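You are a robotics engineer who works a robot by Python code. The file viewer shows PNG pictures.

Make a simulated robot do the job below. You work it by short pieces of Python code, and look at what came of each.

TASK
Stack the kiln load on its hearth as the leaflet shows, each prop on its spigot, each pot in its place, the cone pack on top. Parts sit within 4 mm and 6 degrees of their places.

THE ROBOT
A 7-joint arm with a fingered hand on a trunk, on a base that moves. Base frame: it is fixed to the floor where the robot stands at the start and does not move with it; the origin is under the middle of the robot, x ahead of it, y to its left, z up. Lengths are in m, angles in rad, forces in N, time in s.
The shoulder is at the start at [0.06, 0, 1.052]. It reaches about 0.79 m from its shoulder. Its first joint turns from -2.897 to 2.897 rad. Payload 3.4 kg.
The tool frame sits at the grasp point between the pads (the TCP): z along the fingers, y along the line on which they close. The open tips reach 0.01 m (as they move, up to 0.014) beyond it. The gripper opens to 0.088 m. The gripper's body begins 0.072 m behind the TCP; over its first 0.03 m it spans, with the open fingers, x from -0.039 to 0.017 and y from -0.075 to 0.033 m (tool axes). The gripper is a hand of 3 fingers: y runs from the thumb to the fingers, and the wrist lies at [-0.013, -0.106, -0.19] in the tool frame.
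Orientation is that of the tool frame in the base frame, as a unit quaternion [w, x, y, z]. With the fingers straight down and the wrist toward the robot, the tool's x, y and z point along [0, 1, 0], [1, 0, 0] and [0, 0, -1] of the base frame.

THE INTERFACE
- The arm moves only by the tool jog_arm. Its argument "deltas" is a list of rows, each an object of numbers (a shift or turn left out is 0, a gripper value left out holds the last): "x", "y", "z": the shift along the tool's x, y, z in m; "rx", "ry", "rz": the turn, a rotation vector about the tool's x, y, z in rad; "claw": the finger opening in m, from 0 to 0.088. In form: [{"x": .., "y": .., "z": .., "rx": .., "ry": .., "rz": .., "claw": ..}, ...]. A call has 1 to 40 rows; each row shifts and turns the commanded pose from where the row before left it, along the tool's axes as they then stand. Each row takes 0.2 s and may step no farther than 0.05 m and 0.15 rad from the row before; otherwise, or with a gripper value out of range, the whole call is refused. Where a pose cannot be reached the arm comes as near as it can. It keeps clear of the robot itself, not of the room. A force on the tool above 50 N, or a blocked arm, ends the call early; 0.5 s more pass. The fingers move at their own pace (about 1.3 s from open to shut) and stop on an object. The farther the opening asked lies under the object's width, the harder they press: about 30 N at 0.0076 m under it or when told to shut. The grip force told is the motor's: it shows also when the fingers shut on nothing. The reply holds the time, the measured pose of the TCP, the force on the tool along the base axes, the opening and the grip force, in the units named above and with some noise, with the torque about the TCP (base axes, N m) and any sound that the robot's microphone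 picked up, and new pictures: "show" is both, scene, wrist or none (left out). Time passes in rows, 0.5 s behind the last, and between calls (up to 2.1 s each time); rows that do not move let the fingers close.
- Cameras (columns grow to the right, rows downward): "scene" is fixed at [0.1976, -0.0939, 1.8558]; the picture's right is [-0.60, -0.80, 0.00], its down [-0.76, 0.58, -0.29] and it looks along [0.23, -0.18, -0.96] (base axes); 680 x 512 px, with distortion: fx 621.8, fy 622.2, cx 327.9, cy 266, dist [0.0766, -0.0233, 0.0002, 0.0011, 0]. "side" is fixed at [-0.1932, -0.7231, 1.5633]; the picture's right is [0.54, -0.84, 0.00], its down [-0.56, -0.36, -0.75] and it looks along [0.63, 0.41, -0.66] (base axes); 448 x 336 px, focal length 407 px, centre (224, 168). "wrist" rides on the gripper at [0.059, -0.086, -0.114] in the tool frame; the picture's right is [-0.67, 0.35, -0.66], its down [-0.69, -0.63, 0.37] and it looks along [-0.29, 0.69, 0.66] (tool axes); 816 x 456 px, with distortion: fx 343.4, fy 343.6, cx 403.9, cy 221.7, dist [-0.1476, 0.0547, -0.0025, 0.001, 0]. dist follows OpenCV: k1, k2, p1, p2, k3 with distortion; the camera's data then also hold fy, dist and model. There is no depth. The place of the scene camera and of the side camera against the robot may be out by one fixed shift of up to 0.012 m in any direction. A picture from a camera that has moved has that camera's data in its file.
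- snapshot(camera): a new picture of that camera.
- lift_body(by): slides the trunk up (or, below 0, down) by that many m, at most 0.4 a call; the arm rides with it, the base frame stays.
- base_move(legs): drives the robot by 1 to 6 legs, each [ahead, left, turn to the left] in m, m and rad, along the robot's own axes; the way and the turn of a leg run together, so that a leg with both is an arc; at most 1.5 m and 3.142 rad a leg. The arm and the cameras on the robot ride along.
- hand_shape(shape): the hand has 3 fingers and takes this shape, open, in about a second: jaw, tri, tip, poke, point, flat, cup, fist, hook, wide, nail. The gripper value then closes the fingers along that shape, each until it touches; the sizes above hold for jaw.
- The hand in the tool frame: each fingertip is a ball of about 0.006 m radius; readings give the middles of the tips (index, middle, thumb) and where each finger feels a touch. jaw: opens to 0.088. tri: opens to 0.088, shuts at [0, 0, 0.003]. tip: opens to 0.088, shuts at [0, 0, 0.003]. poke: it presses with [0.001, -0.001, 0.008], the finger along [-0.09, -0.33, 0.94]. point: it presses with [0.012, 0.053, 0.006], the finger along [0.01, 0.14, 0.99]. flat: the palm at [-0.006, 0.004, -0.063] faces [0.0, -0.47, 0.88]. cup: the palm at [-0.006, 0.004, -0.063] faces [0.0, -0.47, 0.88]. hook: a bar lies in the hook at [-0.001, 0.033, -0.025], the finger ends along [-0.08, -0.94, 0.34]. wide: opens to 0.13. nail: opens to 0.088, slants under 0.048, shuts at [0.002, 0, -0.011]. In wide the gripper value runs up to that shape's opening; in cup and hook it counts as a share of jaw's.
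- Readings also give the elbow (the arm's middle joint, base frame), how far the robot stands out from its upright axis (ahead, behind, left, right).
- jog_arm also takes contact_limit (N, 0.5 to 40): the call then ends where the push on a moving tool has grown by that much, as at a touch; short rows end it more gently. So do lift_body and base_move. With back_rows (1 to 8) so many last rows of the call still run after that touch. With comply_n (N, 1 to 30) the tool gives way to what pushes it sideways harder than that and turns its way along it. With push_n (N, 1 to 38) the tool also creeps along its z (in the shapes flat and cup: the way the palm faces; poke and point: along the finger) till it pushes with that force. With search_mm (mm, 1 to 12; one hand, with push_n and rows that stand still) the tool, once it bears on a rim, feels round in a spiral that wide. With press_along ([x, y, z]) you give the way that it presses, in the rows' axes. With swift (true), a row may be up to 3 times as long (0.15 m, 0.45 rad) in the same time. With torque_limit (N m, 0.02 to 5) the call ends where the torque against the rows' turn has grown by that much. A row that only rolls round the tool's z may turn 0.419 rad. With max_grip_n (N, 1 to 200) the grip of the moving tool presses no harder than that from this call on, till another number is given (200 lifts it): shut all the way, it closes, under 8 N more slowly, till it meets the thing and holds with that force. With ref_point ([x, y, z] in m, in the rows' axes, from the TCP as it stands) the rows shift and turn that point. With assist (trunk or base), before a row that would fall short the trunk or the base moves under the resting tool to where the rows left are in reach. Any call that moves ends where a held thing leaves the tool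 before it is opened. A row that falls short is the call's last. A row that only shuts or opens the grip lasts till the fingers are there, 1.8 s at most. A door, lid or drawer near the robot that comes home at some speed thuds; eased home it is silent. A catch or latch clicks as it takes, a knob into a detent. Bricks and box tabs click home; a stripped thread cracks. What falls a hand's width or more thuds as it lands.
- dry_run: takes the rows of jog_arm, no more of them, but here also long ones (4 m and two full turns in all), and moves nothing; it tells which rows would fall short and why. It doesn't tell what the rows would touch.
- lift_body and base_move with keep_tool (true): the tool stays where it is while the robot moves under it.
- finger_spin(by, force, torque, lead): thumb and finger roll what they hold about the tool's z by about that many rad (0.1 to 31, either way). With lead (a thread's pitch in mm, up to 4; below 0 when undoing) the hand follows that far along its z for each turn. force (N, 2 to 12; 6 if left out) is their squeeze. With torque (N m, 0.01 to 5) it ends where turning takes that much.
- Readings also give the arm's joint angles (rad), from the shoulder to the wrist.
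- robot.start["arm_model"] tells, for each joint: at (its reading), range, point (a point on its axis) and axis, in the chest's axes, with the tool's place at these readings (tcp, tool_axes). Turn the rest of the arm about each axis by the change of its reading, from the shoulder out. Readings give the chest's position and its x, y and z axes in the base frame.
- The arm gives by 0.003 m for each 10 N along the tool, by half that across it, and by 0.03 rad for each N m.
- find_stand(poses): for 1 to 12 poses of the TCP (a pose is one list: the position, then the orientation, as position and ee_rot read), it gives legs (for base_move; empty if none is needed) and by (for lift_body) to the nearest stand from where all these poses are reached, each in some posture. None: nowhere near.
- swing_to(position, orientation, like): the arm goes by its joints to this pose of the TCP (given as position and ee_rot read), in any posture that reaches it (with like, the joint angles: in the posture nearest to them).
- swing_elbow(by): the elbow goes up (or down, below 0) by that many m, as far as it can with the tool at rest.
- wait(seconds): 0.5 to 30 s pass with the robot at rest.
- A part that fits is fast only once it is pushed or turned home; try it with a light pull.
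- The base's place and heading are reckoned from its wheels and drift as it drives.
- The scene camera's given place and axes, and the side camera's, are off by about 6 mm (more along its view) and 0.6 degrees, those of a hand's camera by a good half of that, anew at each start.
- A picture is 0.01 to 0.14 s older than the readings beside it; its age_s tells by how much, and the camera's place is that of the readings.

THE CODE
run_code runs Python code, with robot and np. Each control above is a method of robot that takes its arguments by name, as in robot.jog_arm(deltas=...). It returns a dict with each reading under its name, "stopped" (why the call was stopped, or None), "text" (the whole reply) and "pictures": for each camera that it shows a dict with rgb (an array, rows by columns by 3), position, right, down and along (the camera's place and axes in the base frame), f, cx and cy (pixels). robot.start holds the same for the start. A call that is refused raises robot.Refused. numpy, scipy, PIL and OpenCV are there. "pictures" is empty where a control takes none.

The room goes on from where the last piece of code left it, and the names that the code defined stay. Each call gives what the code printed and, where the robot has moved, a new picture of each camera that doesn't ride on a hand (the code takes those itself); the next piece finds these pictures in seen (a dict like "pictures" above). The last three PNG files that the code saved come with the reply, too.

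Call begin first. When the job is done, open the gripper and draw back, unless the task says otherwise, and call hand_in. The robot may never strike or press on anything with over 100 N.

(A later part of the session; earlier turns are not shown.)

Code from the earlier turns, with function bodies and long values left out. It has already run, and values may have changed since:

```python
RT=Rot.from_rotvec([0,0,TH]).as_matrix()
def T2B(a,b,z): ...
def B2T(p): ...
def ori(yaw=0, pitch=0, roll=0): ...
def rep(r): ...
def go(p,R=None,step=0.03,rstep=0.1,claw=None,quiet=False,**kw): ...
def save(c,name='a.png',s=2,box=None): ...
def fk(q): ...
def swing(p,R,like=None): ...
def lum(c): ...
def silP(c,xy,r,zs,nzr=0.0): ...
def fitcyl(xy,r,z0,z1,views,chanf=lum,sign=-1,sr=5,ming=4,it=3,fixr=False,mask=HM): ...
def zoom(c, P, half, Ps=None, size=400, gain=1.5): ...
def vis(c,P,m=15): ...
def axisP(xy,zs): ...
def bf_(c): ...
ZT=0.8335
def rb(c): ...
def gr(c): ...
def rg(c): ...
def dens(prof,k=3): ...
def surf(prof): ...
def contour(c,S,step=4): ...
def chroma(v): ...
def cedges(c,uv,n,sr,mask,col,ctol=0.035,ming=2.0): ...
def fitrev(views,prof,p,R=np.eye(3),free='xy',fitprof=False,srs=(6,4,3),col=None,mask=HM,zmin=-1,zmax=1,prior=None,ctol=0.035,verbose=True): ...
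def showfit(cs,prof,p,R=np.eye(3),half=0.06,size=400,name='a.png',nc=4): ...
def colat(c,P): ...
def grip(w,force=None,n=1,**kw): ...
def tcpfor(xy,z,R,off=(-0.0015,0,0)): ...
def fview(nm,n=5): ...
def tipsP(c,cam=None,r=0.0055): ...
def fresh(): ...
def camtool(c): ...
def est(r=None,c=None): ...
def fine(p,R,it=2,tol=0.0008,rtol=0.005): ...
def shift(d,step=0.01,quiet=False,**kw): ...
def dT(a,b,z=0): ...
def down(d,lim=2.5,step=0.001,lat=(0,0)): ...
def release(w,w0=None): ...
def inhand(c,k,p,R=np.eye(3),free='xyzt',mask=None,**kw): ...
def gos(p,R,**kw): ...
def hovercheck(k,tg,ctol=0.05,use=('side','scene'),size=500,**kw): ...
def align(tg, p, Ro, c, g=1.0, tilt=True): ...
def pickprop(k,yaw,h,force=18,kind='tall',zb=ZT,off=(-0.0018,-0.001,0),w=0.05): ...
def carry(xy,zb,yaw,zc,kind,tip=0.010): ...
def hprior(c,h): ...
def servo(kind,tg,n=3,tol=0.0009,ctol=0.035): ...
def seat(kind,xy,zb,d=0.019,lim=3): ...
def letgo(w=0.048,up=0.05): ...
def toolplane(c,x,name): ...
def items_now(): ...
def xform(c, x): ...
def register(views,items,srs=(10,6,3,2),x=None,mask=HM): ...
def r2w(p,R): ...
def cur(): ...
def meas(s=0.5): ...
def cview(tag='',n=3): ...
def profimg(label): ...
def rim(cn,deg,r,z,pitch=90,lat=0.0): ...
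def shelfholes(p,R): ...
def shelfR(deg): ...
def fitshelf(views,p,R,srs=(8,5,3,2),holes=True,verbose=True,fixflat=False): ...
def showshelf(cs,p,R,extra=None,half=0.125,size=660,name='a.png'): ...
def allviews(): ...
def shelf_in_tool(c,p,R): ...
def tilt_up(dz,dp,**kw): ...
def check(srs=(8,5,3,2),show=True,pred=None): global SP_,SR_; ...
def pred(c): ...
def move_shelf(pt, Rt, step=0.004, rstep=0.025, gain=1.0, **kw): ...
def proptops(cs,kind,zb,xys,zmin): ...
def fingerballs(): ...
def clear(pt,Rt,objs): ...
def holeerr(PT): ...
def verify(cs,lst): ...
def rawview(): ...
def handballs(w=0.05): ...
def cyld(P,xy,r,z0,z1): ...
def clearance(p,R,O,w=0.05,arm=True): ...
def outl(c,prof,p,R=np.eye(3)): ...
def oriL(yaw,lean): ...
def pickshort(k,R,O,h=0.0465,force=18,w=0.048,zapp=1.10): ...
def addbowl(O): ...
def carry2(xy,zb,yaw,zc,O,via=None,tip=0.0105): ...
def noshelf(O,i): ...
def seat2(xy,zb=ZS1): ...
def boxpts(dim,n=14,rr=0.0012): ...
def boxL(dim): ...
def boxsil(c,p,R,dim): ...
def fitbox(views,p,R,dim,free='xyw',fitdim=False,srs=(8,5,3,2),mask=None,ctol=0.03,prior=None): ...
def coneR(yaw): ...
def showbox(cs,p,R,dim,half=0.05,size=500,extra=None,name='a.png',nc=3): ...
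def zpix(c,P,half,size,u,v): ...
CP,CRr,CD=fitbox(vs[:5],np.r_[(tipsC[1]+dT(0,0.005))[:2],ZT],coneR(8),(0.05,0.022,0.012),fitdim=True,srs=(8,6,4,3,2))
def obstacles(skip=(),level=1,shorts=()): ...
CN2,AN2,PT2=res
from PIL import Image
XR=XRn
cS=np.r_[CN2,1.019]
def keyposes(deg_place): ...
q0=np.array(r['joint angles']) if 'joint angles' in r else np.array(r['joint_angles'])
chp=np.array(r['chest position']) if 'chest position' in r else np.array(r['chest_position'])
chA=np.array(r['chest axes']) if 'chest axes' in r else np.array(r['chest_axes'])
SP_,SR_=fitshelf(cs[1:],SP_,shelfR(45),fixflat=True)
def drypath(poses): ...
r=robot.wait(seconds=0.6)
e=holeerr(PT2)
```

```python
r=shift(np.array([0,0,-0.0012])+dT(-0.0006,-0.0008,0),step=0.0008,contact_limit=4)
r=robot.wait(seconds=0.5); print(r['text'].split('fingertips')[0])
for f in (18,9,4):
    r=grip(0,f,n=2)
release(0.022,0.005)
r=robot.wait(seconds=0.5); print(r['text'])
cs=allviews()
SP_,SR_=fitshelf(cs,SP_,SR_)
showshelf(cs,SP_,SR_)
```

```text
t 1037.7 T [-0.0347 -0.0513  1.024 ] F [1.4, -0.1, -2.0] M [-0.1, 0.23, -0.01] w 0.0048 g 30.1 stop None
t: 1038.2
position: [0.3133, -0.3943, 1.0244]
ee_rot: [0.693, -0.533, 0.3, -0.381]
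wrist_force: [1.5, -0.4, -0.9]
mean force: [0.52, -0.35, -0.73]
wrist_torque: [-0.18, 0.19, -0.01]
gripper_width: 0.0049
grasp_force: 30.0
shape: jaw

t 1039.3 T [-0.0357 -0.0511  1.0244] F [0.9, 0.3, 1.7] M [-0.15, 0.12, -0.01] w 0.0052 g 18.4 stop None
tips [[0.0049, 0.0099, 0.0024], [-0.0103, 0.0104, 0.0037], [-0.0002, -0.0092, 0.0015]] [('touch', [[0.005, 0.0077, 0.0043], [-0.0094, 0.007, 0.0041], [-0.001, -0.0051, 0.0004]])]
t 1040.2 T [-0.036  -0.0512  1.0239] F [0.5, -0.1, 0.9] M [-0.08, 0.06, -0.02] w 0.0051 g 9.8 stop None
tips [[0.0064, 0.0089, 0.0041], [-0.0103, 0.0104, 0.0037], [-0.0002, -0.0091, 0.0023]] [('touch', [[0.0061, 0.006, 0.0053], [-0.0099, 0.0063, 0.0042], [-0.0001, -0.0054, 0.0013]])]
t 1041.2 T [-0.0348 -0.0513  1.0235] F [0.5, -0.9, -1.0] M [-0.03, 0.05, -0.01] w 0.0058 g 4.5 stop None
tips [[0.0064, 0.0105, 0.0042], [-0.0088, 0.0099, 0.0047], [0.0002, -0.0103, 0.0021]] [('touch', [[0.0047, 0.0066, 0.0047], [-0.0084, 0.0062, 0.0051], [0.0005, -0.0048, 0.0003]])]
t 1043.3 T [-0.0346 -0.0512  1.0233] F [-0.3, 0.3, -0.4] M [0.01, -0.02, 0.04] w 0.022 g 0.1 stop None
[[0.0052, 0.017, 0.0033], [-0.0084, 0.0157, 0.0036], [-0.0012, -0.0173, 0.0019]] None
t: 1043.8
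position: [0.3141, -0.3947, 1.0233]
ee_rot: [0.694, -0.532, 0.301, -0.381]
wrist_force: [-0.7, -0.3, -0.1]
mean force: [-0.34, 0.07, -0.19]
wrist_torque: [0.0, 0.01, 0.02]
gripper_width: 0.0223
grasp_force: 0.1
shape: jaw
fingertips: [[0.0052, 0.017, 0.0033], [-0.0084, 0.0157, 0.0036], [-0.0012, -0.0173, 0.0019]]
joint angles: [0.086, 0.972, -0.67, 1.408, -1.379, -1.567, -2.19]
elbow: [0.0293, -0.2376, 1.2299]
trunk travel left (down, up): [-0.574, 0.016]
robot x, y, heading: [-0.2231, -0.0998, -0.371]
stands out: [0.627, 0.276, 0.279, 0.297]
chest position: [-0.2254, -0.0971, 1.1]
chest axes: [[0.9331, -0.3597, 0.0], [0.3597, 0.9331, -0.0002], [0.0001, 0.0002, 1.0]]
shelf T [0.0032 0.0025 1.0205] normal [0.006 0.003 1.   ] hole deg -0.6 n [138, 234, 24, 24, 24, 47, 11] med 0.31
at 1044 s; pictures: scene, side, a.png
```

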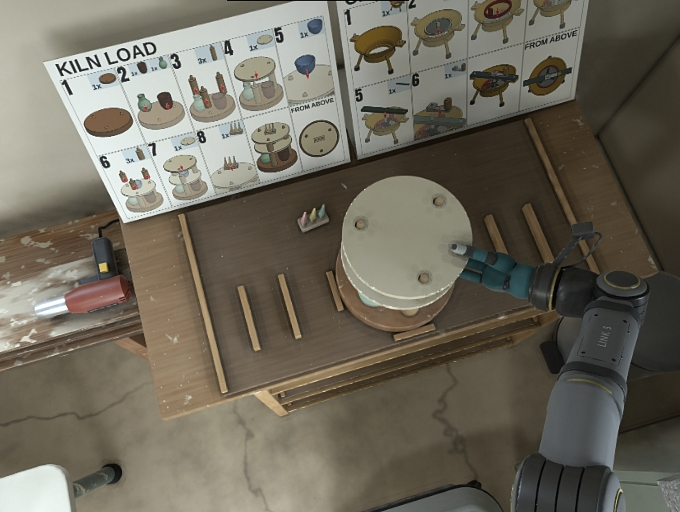

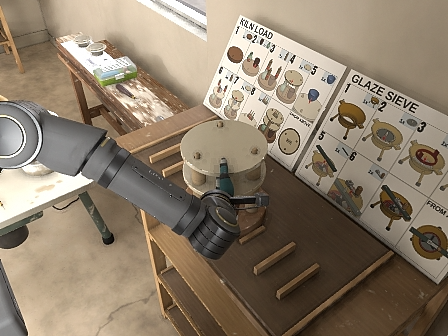

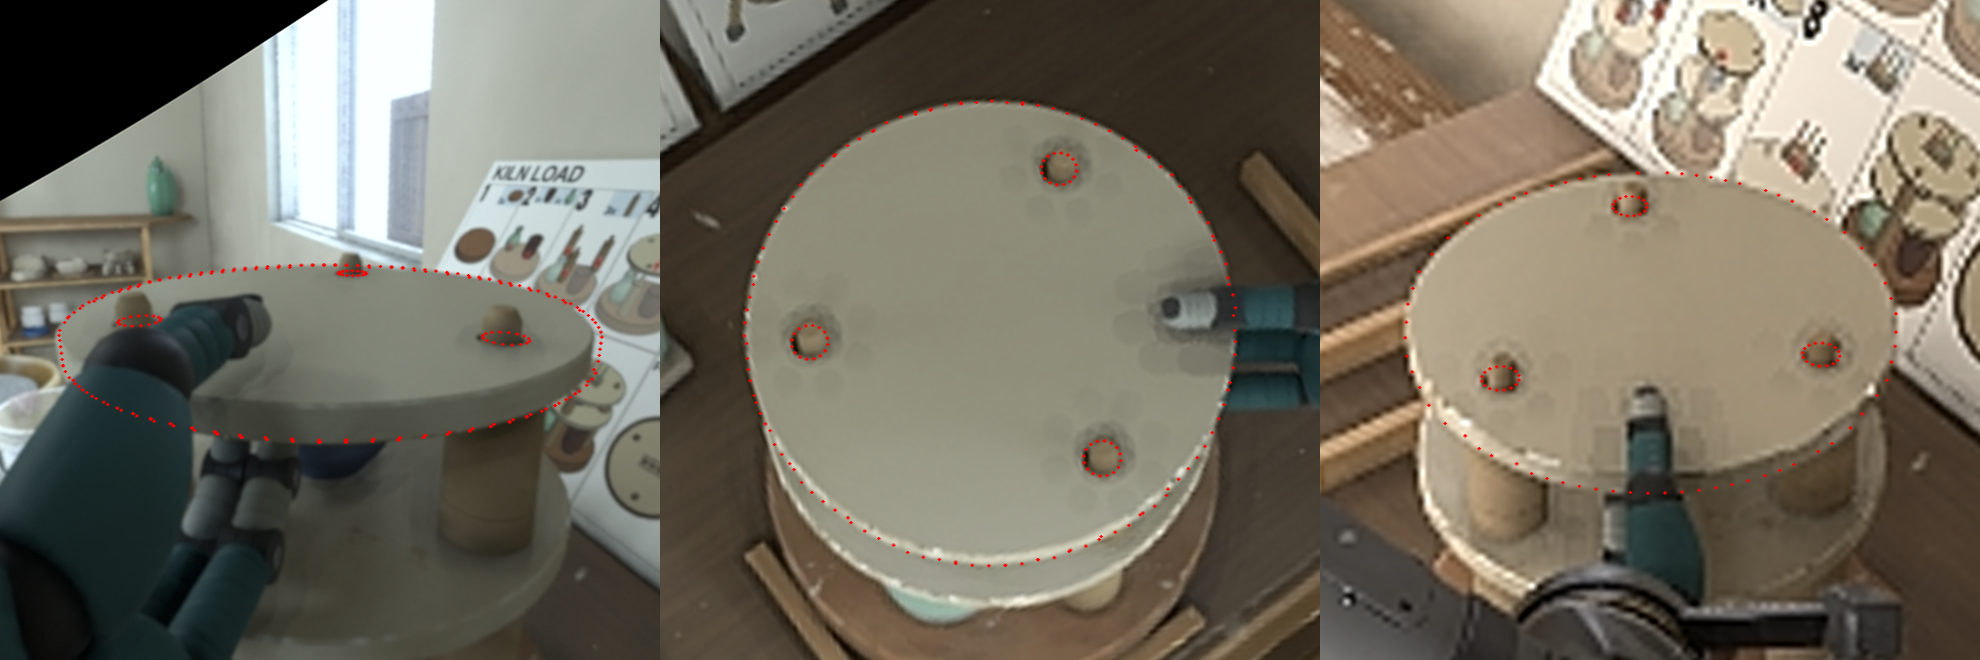

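```python
p,R=cur()
d=p[:2]-SP_[:2]; d=d/np.linalg.norm(d)
z=R[:,2]; print(d,-z[:2]/np.linalg.norm(z[:2]))
r=shift(np.r_[d*0.075,0.0005],step=0.005,contact_limit=2.5)
print(r['stopped'])
cs=allviews()
SP_,SR_=fitshelf(cs[1:],SP_,SR_)
showshelf(cs,SP_,SR_)
```

```text
[-0.8443 -0.5358] [-0.8492 -0.5281]
t 1048.2 T [-0.0815 -0.1118  1.0228] F [0.3, 0.9, 0.4] M [0.05, -0.01, -0.02] w 0.0224 g 0.1 stop None
None
shelf T [0.0034 0.0023 1.0202] normal [-0.001 -0.001  1.   ] hole deg -0.9 n [241, 24, 24, 24, 38, 10] med 0.25
at 1049 s; pictures: scene, side, a.png
```

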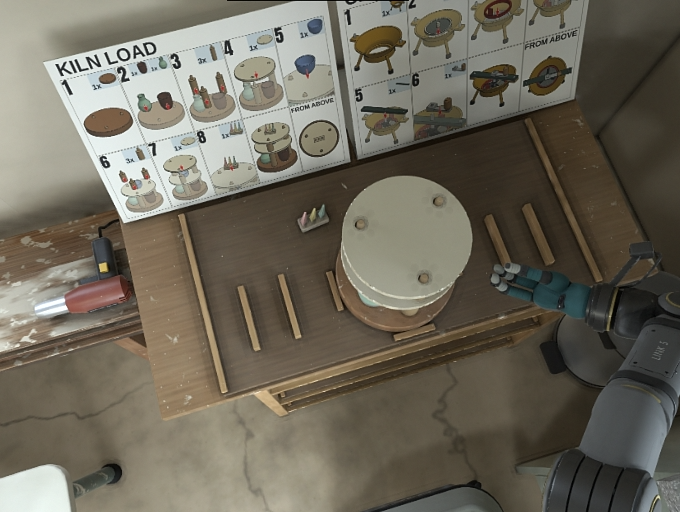

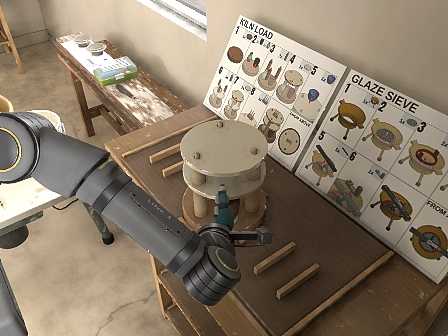

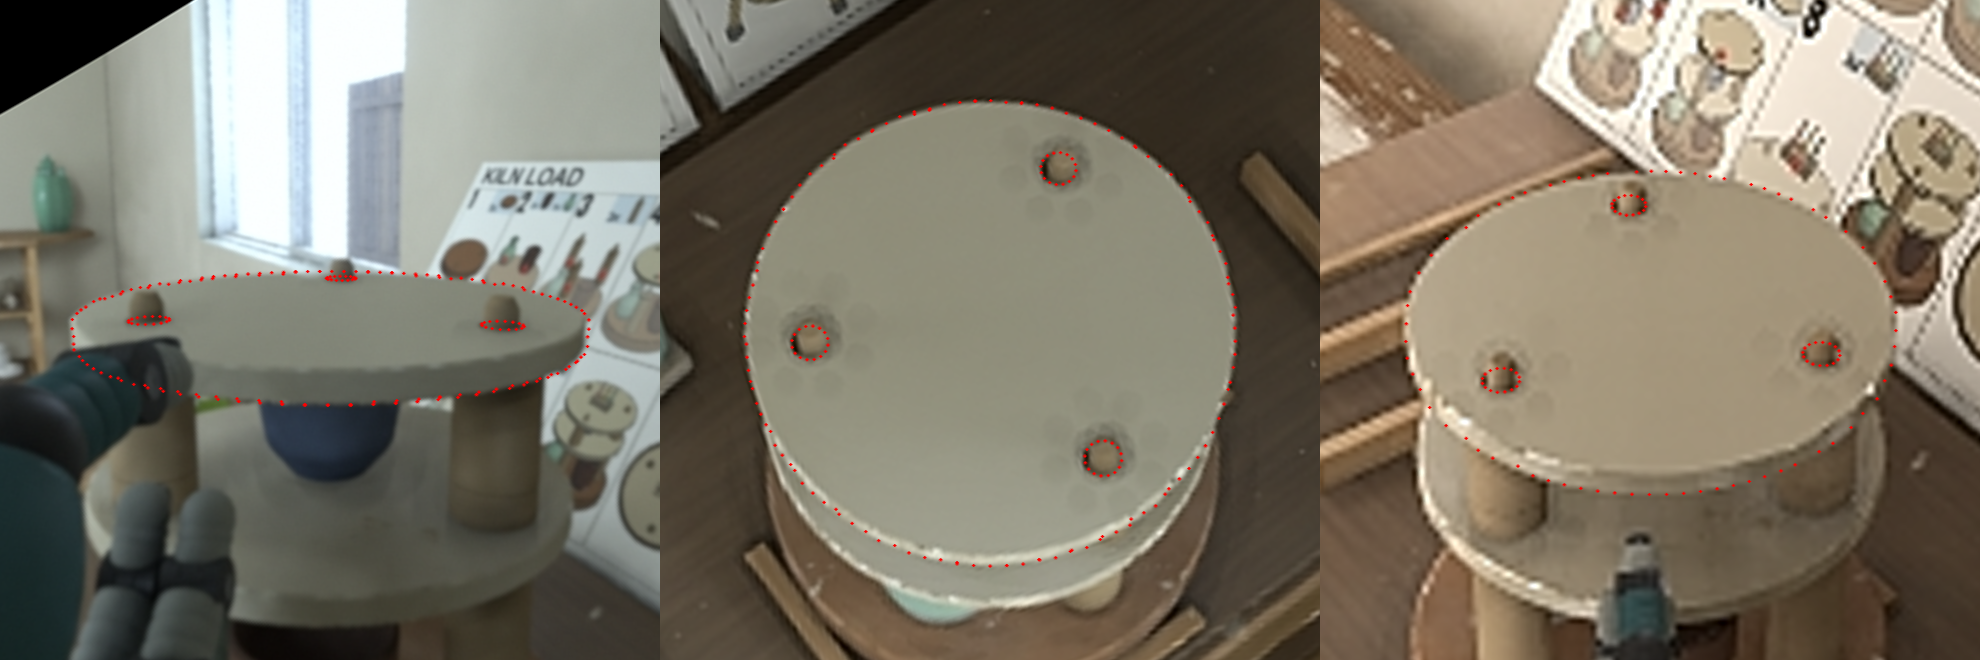

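```python
SH2=SP_.copy(); SH2R=SR_.copy()
p,R=rim(cS,-52,0.185,1.02,100); gos(p,R)
p,R=rim(cS,-50,0.185,0.975,92); gos(p,R); w1=cview()
p,R=rim(cS,-48,0.19,0.925,88); gos(p,R); w2=cview()
ims=[zoom(w,T2B(0.003,0.002,0.95),0.135,size=800,gain=1.3) for w in (w1,w2)]
Image.fromarray(np.hstack(ims)).save('a.png')
```

```text
t 1049.7 T [-0.1081 -0.1425  1.02  ] F [1.0, -0.5, -1.1] M [0.03, -0.01, 0.0] w 0.0224 g 0.1 stop None
t 1051.2 T [-0.1138 -0.1417  0.9736] F [0.2, -0.4, -0.5] M [-0.01, 0.05, -0.02] w 0.0224 g 0.0 stop None
t 1053.2 T [-0.1217 -0.1384  0.9241] F [-0.4, -0.3, 0.0] M [-0.01, 0.0, 0.01] w 0.0224 g 0.0 stop None
at 1054 s; pictures: scene, side, a.png
```

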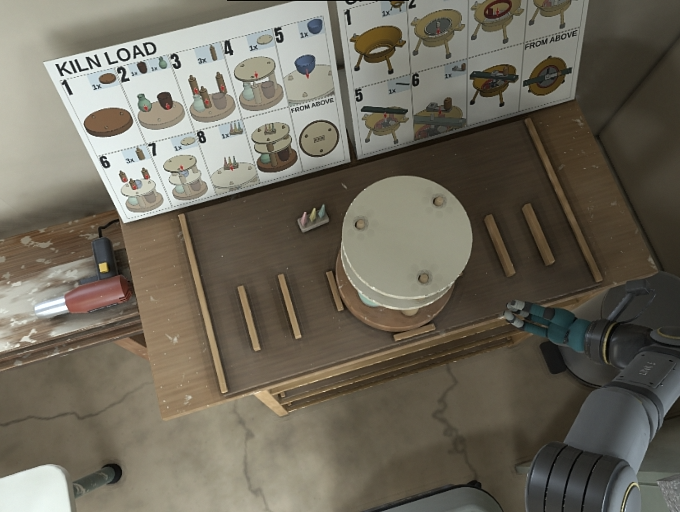

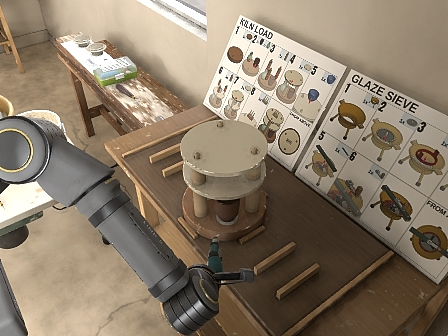

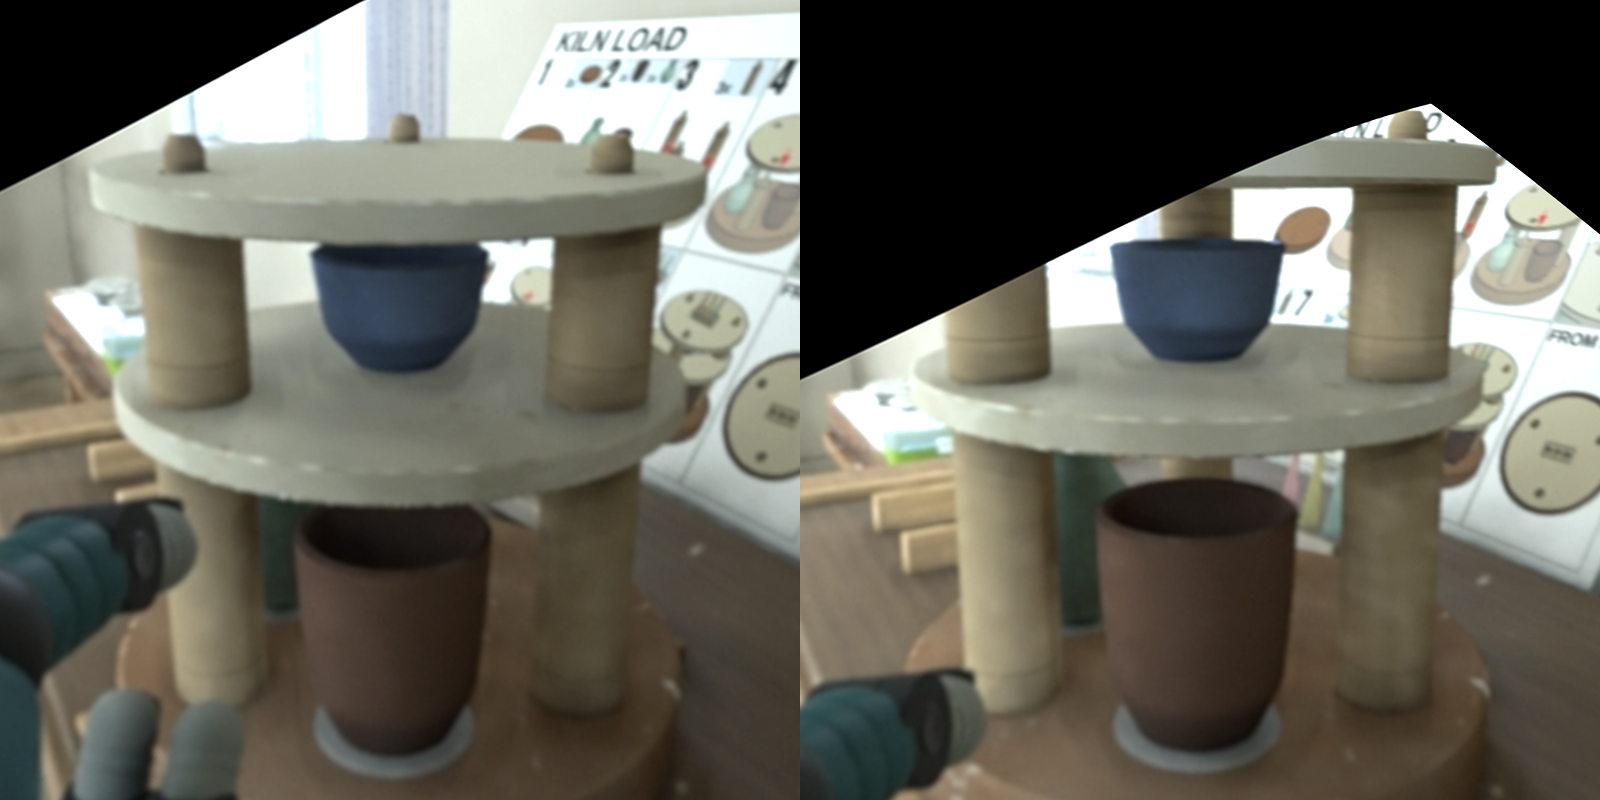

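```python
p,R=rim(cS,-45,0.23,1.00,88); gos(p,R)
gos(T2B(-0.19,-0.22,1.15),ori(0,70,180))
r=robot.wait(seconds=0.5); q=np.array(r['joint angles'] if 'joint angles' in r else r['joint_angles']); print(q)
for s in np.linspace(0,1,7):
    t,Rt,pts=fk(q+(q0-q)*s)
    print(round(s,2),np.round(B2T(chp+chA.T@t),3))
```

```text
t 1055.3 T [-0.1577 -0.1602  1.0006] F [0.3, -0.4, -0.6] M [-0.01, -0.01, 0.02] w 0.0224 g 0.0 stop None
t 1058.8 T [-0.1894 -0.2196  1.1464] F [0.0, -0.1, -0.6] M [-0.01, 0.0, 0.02] w 0.0224 g 0.1 stop None
[-0.569  0.571 -1.693  1.798 -2.005 -1.285 -1.353]
0.0 [-0.189 -0.221  1.146]
0.17 [-0.125 -0.257  1.218]
0.33 [-0.116 -0.298  1.277]
0.5 [-0.141 -0.327  1.285]
0.67 [-0.166 -0.312  1.245]
0.83 [-0.178 -0.231  1.201]
1.0 [-0.197 -0.099  1.2  ]
at 1060 s; pictures: scene, side
```

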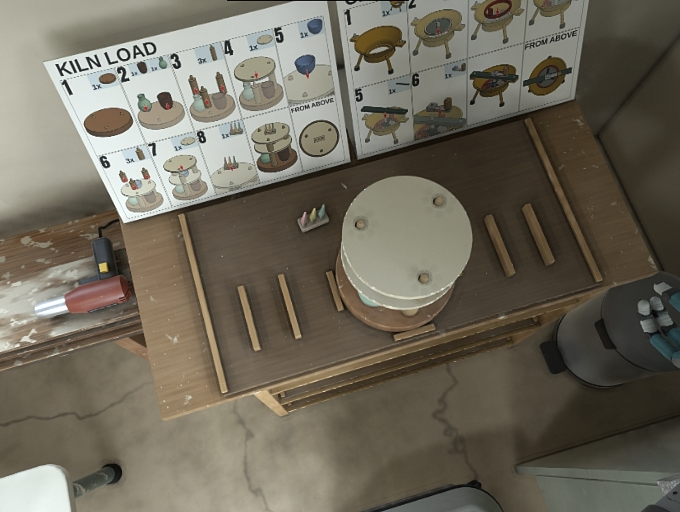

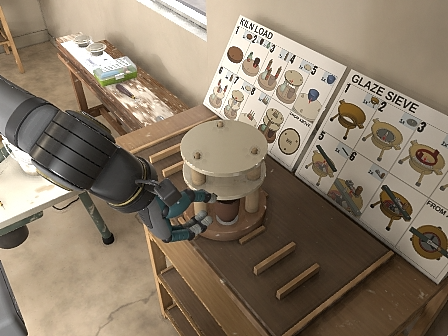

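```python
swing(T2B(-0.20,-0.10,1.20),ori(0,0),list(map(float,q0)))
gos(T2B(-0.17,0.20,1.18),ori(0,0))
r=robot.base_move(legs=[[0.16,0,0]])
print(r['text'])
```

```text
t 1063.2 T [-0.2014 -0.0997  1.1998] F [-0.4, -0.5, -0.2] M [0.0, -0.02, -0.02] w 0.0224 g 0.0 stop None
[-0.527, -0.188, -0.888, 1.707, 0.12, 0.956, -0.449]
t 1066.5 T [-0.166   0.2012  1.1774] F [0.0, -0.2, -0.9] M [0.01, 0.03, 0.0] w 0.0224 g 0.0 stop None
t: 1068.5
position: [0.4299, -0.1709, 1.1792]
ee_rot: [0.002, 0.824, 0.567, 0.0]
wrist_force: [0.1, 0.1, 0.0]
wrist_torque: [-0.06, -0.02, 0.01]
gripper_width: 0.0224
grasp_force: 0.0
shape: jaw
fingertips: [[0.0052, 0.017, 0.0033], [-0.0085, 0.0168, 0.0027], [-0.0012, -0.0173, 0.0019]]
joint angles: [-0.611, 0.002, -0.152, 1.653, -0.342, 0.92, 0.585]
elbow: [0.0176, -0.175, 1.3594]
trunk travel left (down, up): [-0.574, 0.016]
robot x, y, heading: [-0.0715, -0.1553, -0.369]
stands out: [0.525, 0.275, 0.28, 0.275]
chest position: [-0.0747, -0.154, 1.1005]
chest axes: [[0.9331, -0.3597, 0.0015], [0.3597, 0.9331, -0.0007], [-0.0011, 0.0012, 1.0]]
at 1069 s; pictures: scene, side
```

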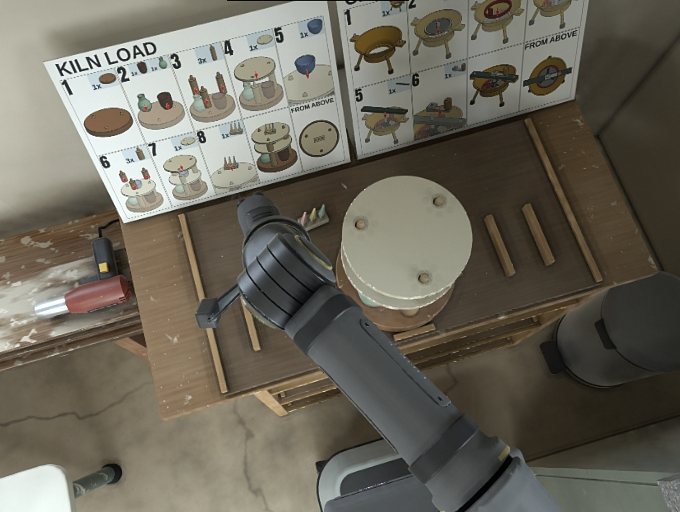

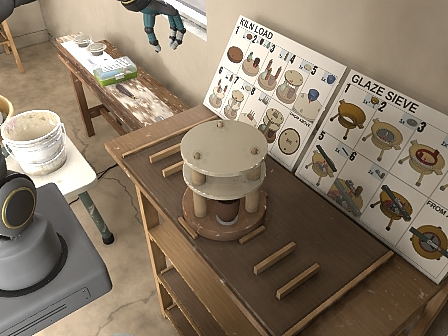

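```python
its=[('shelf',SH2)]
V=[]
for a,b,z,yaw in ((-0.03,0.12,1.15,0),(-0.02,0.06,1.13,0),(0.03,0.10,1.12,-10)):
    gos(T2B(a,b,z),ori(yaw,0)); V.append(rawview())
for v in V:
    fitshelf([xform(v,XR)],SH2,SH2R)
cs=allviews(); fitshelf(cs[1:],SH2,SH2R)
save(V[-1],'a.png')
```

```text
t 1070.5 T [0.1352 0.1166 1.1481] F [0.6, 0.3, 0.7] M [0.03, -0.03, -0.03] w 0.0224 g 0.2 stop None
t 1073.2 T [-0.0193  0.0637  1.131 ] F [-0.7, -0.6, -1.0] M [0.0, 0.01, -0.01] w 0.0224 g 0.1 stop None
t 1075.3 T [0.0316 0.1013 1.1198] F [-0.6, 0.5, -0.2] M [-0.01, -0.01, -0.02] w 0.0224 g 0.1 stop None
shelf T [0.0034 0.0023 1.0202] normal [-0.001 -0.001  1.   ] hole deg -0.9 n [] med 0.0
shelf T [0.0037 0.0028 1.0205] normal [-0.001  0.002  1.   ] hole deg -0.8 n [135, 22, 24] med 0.35
shelf T [0.0059 0.0002 1.0195] normal [0.003 0.011 1.   ] hole deg -0.5 n [93, 19, 18] med 0.34
shelf T [0.0033 0.0023 1.0202] normal [-0.001  0.002  1.   ] hole deg -0.6 n [130, 24, 72, 22, 13] med 0.23
at 1077 s; pictures: scene, side, a.png
```

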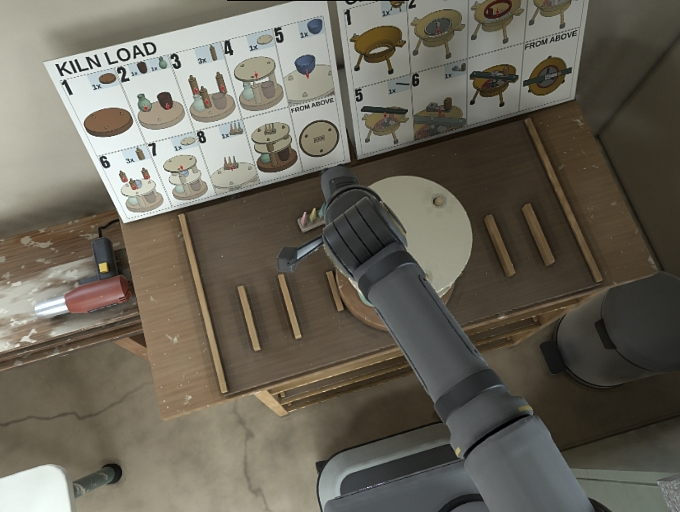

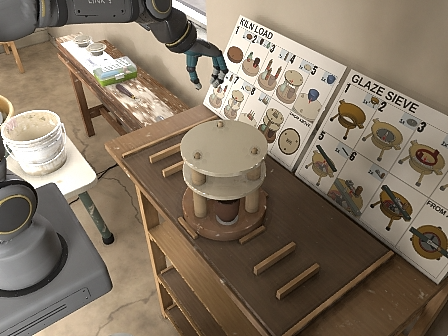

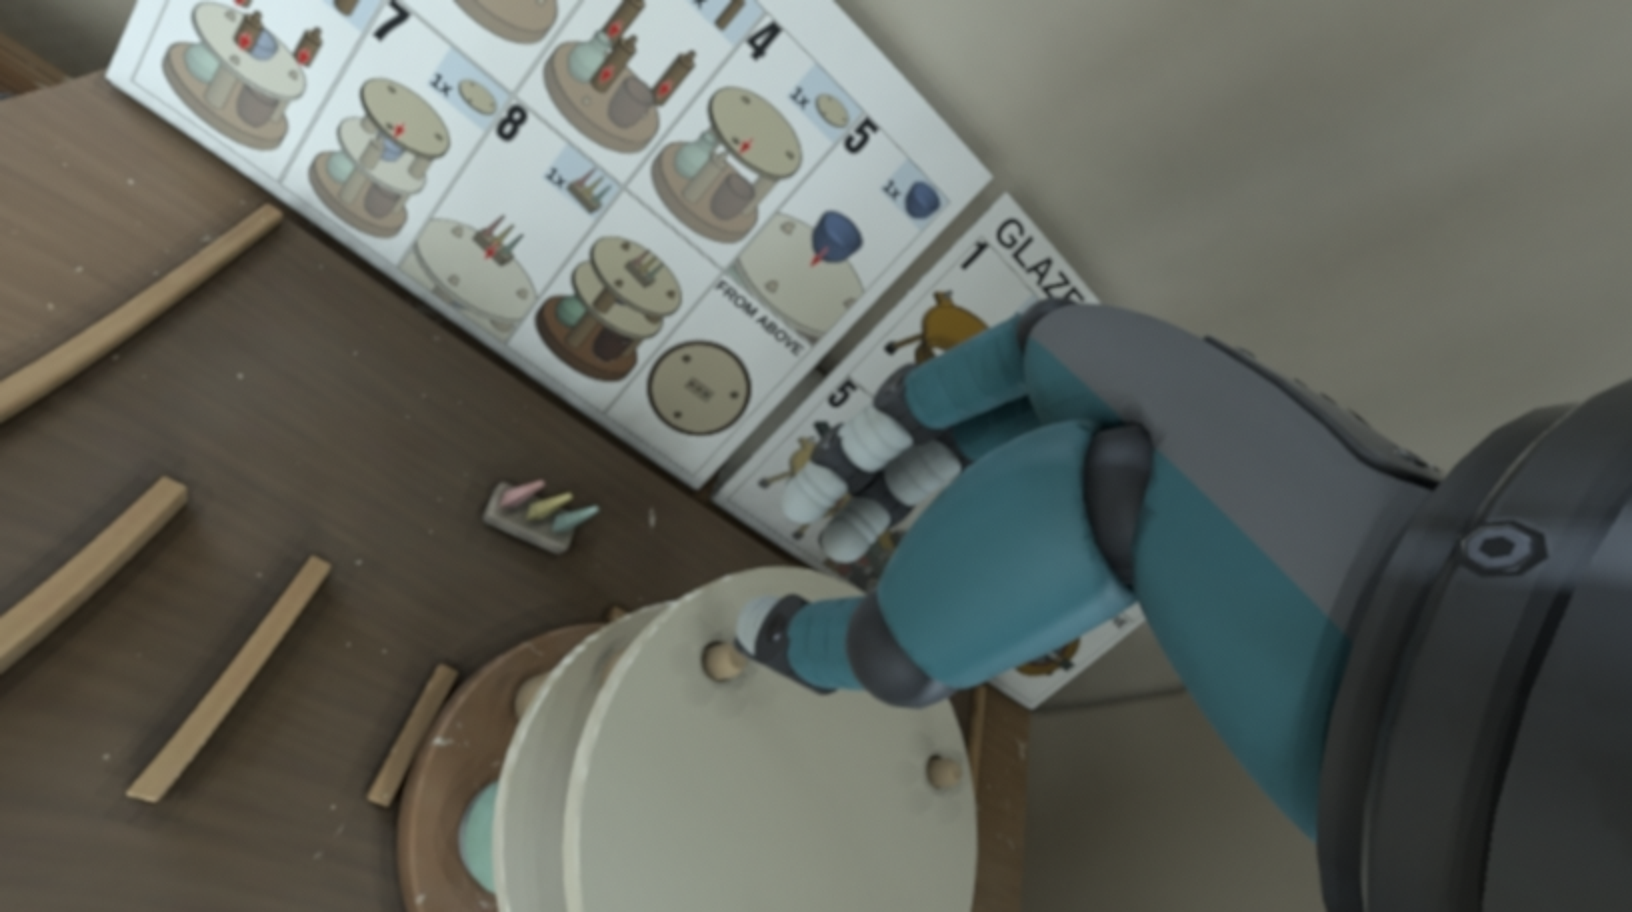

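```python
meas(0.5)
print(XR)
XRn=register(V[1:],its,x=XR.copy()); print(XRn)
for v in V[1:]: register([v],its,x=XR.copy())
OF=obstacles(('s3','s1','s2'),2,(0,1,2))
print(OF['shelf2'],OF['cb0'],OF['ct0'])
print(oriL(7.6,-25))
print(RT)
```

```text
[-0.002  -0.0003  0.0003  0.0024]
reg T mm [-1.7 -1.7 -2. ] deg 3.23 n 336 med 0.57
[-0.0022 -0.001  -0.002   0.0564]
reg T mm [-2.1 -1.5 -0.3] deg 0.5 n 216 med 0.47
reg T mm [-3.6 -0.2 -0.7] deg 4.3 n 174 med 0.37
(array([ 0.3682, -0.3585,  0.9547]), 0.093, 0.9547, 1.0287) (array([ 0.5331, -0.2917,  0.8335]), 0.014, 0.8335, 0.8475) (array([ 0.5328, -0.2941,  0.8895]), 0.0035, 0.8335, 0.8905000000000001)
[[ 0.2039  0.9744 -0.0951]
 [ 0.8831 -0.225  -0.4118]
 [-0.4226  0.     -0.9063]]
[[ 0.9361  0.3518  0.    ]
 [-0.3518  0.9361 -0.    ]
 [-0.      0.      1.    ]]
at 1077 s; pictures: scene, side
```

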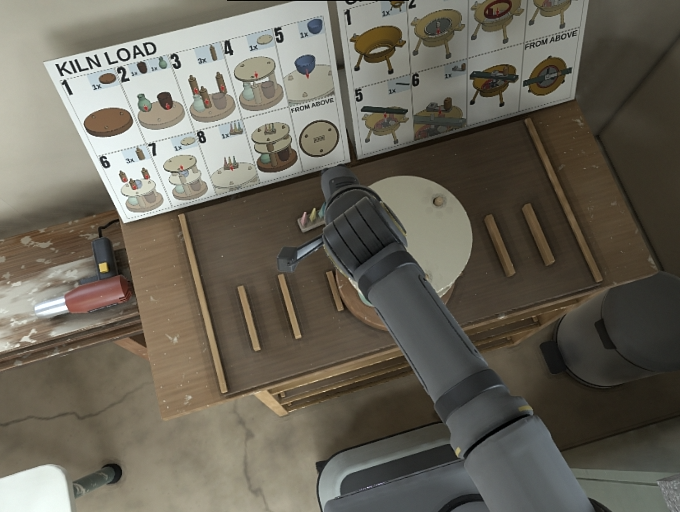

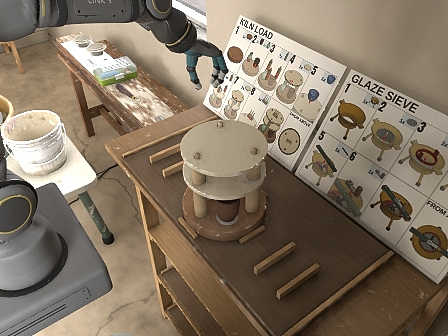

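```python
OF['shelf2']=(np.r_[SH2[:2],0.9547],0.093,0.9547,1.031)
RC=oriL(7.6,-26)
def conetcp(cp,R,h=0.0125):
    # middle between thumb tip and the two finger tips over the pack's middle
    off=R@np.array([-0.001,0,0.003])
    return np.array([cp[0]-off[0],cp[1]-off[1],cp[2]+h])
pg=conetcp(CP,RC)
for dz in (0.27,0.22,0.18,0.14,0.10,0.07,0.04,0.02,0):
    print(dz,clearance(pg+[0,0,dz],RC,OF,0.046))
gos(T2B(0.10,0.16,1.12),oriL(7.6,-26),claw=0.046)
print(drypath([(pg+[0,0,0.2],RC),(pg,RC)]))
```

```text
0.27 [(91.2, 'shelf2', 2), (100.0, 'shs1', 2), (110.0, 'sh1', 2), 1.21]
0.22 [(55.3, 'shelf2', 2), (74.0, 'shs1', 2), (74.8, 'sh1', 2), 1.19]
0.18 [(44.4, 'shelf2', 3), (60.1, 'sh1', 3), (66.7, 'shs1', 3), 1.12]
0.14 [(44.1, 'shelf2', 3), (49.8, 'shelf1', 2), (57.7, 'sh1', 3), 1.08]
0.1 [(31.9, 'shelf2', 13), (44.6, 'shelf1', 3), (46.6, 'sh1', 13), 1.06]
0.07 [(25.7, 'shelf2', 14), (26.8, 'ct0', 0), (27.5, 'ct1', 0), 1.06]
0.04 [(19.1, 'ct1', 1), (19.7, 'ct0', 0), (20.3, 'cm1', 0), 1.07]
0.02 [(14.1, 'cb1', 0), (14.9, 'cb0', 0), (16.6, 'cm1', 2), 1.08]
0 [(8.5, 'cb1', 2), (9.5, 'cb2', 1), (10.0, 'cb0', 0), 1.07]
t 1079.2 T [0.1025 0.163  1.1188] F [0.9, 0.1, 0.1] M [-0.01, -0.02, -0.02] w 0.0449 g 0.0 stop None
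every row is in reach
fingertips at the last pose, as now bent (base frame): [[0.559, -0.308, 0.84], [0.556, -0.32, 0.846], [0.5, -0.299, 0.843]]
at 1080 s; pictures: scene, side
```

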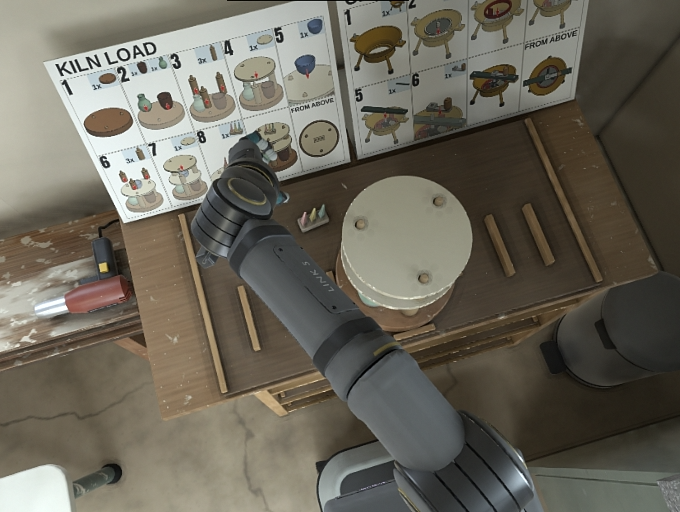

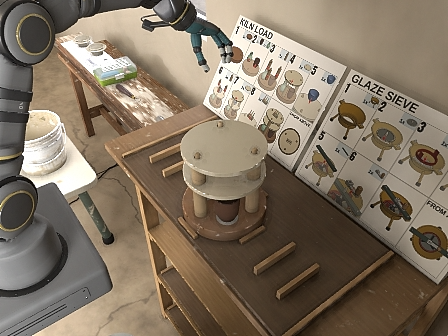

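```python
gos(pg+[0,0,0.22],RC)
r=go(pg+[0,0,0.075],RC,step=0.015,contact_limit=4)
cs=allviews()
f=fitbox(cs[:2],CP,CRr,CD)
print(type(f),f)
showbox(cs,f[0],f[1],CD)
r=robot.wait(seconds=0.5); print(r['text'])
```

```text
t 1080.8 T [0.1393 0.1077 1.065 ] F [-0.4, 0.1, -0.2] M [0.02, -0.03, -0.01] w 0.0449 g 0.0 stop None
t 1087.6 T [0.1368 0.1099 0.9213] F [0.1, 0.3, -0.2] M [-0.01, 0.01, 0.02] w 0.0449 g 0.1 stop None
box T [0.1379 0.1075 0.8335] yaw 7.4 axis [0. 0. 1.] dim [0.0502 0.0239 0.014 ] [33, 41] 0.32
<class 'tuple'> (array([ 0.5314, -0.3069,  0.8335]), array([[-0.2279,  0.9737,  0.    ],
       [-0.9737, -0.2279,  0.    ],
       [ 0.    ,  0.    ,  1.    ]]), array([0.0502, 0.0239, 0.014 ]))
t: 1088.6
position: [0.5312, -0.3041, 0.9211]
ee_rot: [0.136, 0.765, 0.604, -0.177]
wrist_force: [0.6, 0.0, 0.4]
mean force: [0.47, -0.28, -0.5]
wrist_torque: [-0.03, -0.01, 0.0]
gripper_width: 0.0449
grasp_force: 0.0
shape: jaw
fingertips: [[0.0052, 0.0294, 0.0027], [-0.0089, 0.0283, 0.0029], [0.0001, -0.0292, 0.002]]
joint angles: [-0.49, 0.763, -0.267, 1.513, -0.833, 0.415, 0.759]
elbow: [0.1865, -0.1613, 1.2634]
trunk travel left (down, up): [-0.574, 0.016]
robot x, y, heading: [-0.0716, -0.1552, -0.369]
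stands out: [0.674, 0.275, 0.28, 0.275]
chest position: [-0.0746, -0.1554, 1.0995]
chest axes: [[0.9331, -0.3597, 0.0], [0.3597, 0.9331, -0.0008], [0.0003, 0.0008, 1.0]]
at 1089 s; pictures: scene, side, a.png
```

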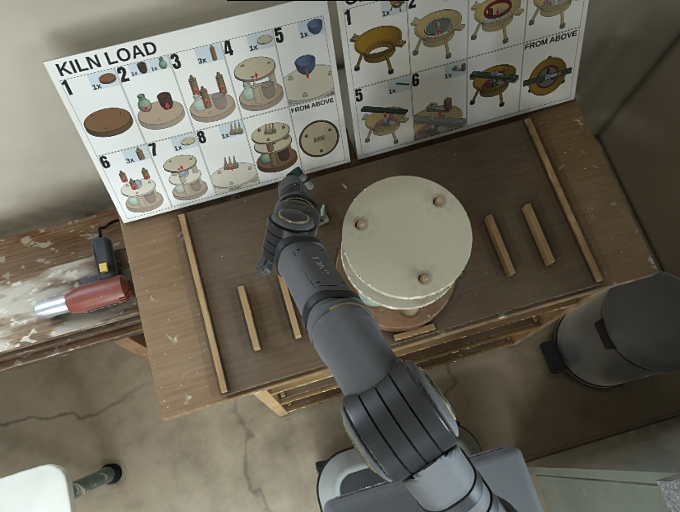

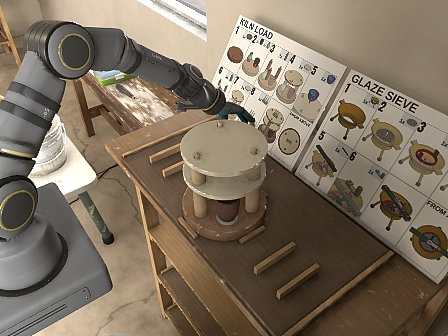

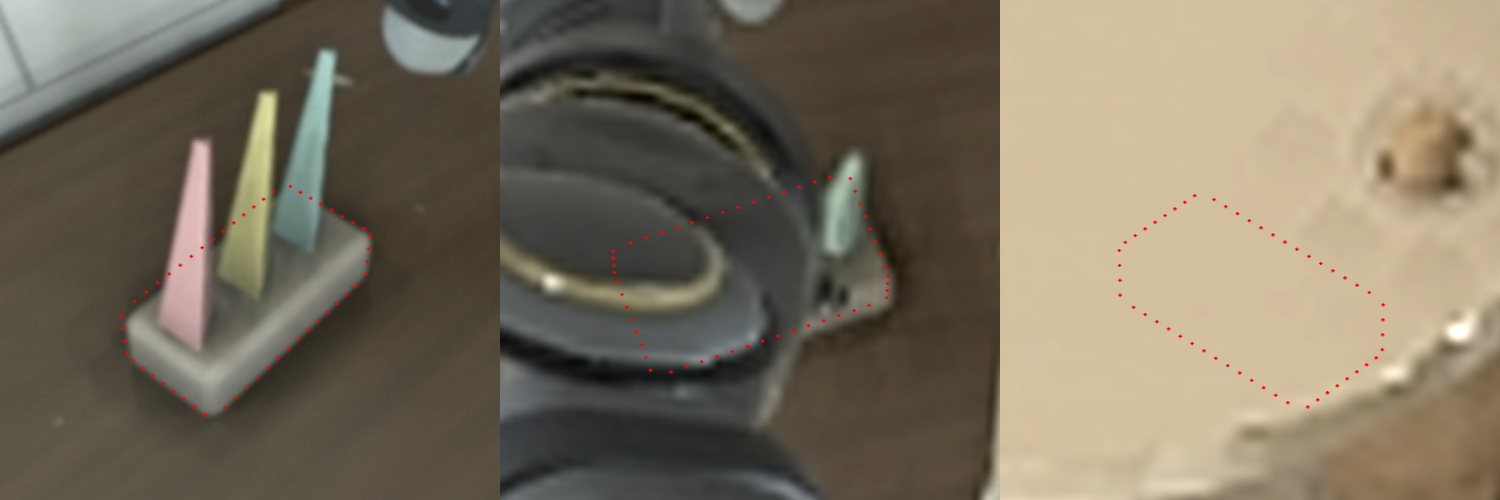

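```python
CPw=T2B(0.1372,0.1075,ZT)
pg=conetcp(CPw,RC)
r=go(pg+[0,0,0.025],RC,step=0.008,contact_limit=2.5)
fine(pg+[0,0,0.025],RC)
c=cview()
f=fitbox([c],CPw,CRr,CD)
showbox([c],f[0],f[1],CD,size=900,half=0.06,nc=1)
print(cur()[0]-f[0])
```

```text
t 1091.4 T [0.1398 0.1113 0.8708] F [-0.7, -0.9, 0.5] M [-0.01, 0.02, 0.01] w 0.0449 g 0.1 stop None
fine 2 err mm [ 0.6 -0.2 -1.2] mrad [2.6 3.3 5.6] F [0.05 0.06 0.12]
box T [0.1387 0.1076 0.8335] yaw 7.5 axis [0. 0. 1.] dim [0.0502 0.0239 0.014 ] [31] 0.1
[-0.0014  0.003   0.0387]
at 1095 s; pictures: scene, side, a.png
```

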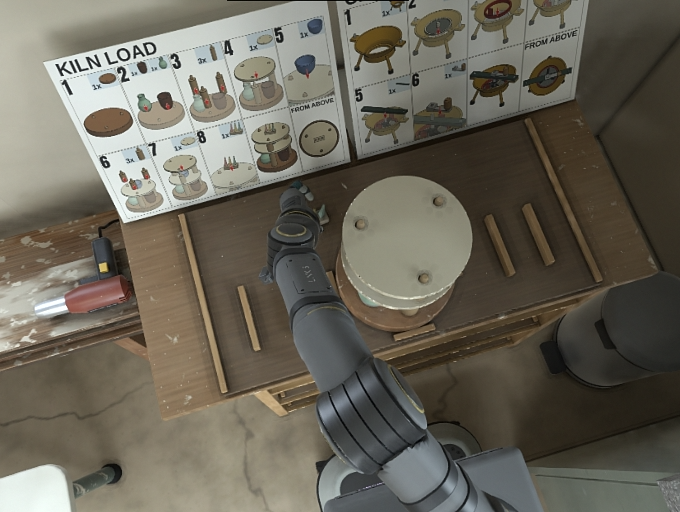

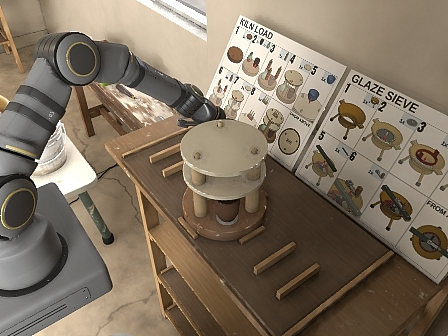

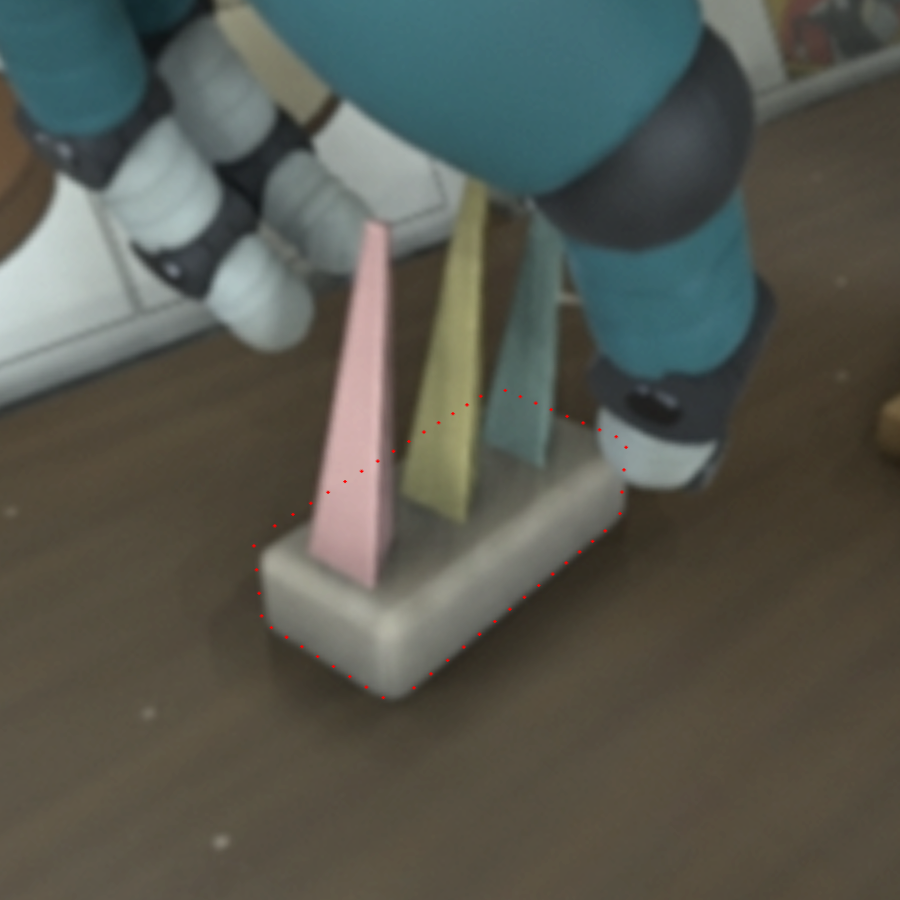

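```python
f2=fitbox([c],f[0],f[1],CD,free='xyzw')
CPw=T2B(0.1383,0.1076,ZT)
RC=oriL(7.5,-24.5)
pg=conetcp(CPw,RC,h=0.012)
print(clearance(pg,RC,OF,0.045))
r=go(pg+[0,0,0.001],RC,step=0.004,contact_limit=2)
r=robot.wait(seconds=0.5); print(r['text'].split('joint angles')[0])
meas(0.5)
c=cview()
f=fitbox([c],CPw,CRr,CD); f2=fitbox([c],f[0],f[1],CD,free='xyzw')
showbox([c],f[0],f[1],CD,size=900,half=0.06,nc=1)
tips=np.array(c['tips'])
for t in tips: print('tip in pack frame',np.round(f[1].T@(c['tcp']+c['R']@t-f[0]),4))
```

```text
box T [0.1395 0.1069 0.8325] yaw 7.5 axis [0. 0. 1.] dim [0.0502 0.0239 0.014 ] [31] 0.12
[(5.8, 'cb1', 2), (9.4, 'cb0', 2), (10.2, 'cb2', 2), 1.07]
t 1096.4 T [0.1416 0.1107 0.8462] F [-0.6, 0.1, -0.1] M [-0.01, -0.03, -0.01] w 0.0449 g 0.0 stop None
t: 1096.9
position: [0.536, -0.3054, 0.8461]
ee_rot: [0.131, 0.766, 0.607, -0.168]
wrist_force: [0.3, 0.1, 0.7]
mean force: [0.42, -0.03, 0.29]
wrist_torque: [0.01, -0.02, -0.01]
gripper_width: 0.0449
grasp_force: 0.0
shape: jaw
fingertips: [[0.0052, 0.0294, 0.0027], [-0.0089, 0.0283, 0.0029], [0.0001, -0.0292, 0.002]]

box T [0.139  0.1078 0.8335] yaw 7.6 axis [0. 0. 1.] dim [0.0502 0.0239 0.014 ] [22] 0.07
box T [0.1466 0.1019 0.8254] yaw 7.5 axis [0. 0. 1.] dim [0.0502 0.0239 0.014 ] [27] 0.09
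tip in pack frame [-0.0057  0.0305  0.007 ]
tip in pack frame [0.0072 0.0294 0.0127]
tip in pack frame [-0.0014 -0.0281  0.0101]
at 1098 s; pictures: scene, side, a.png
```

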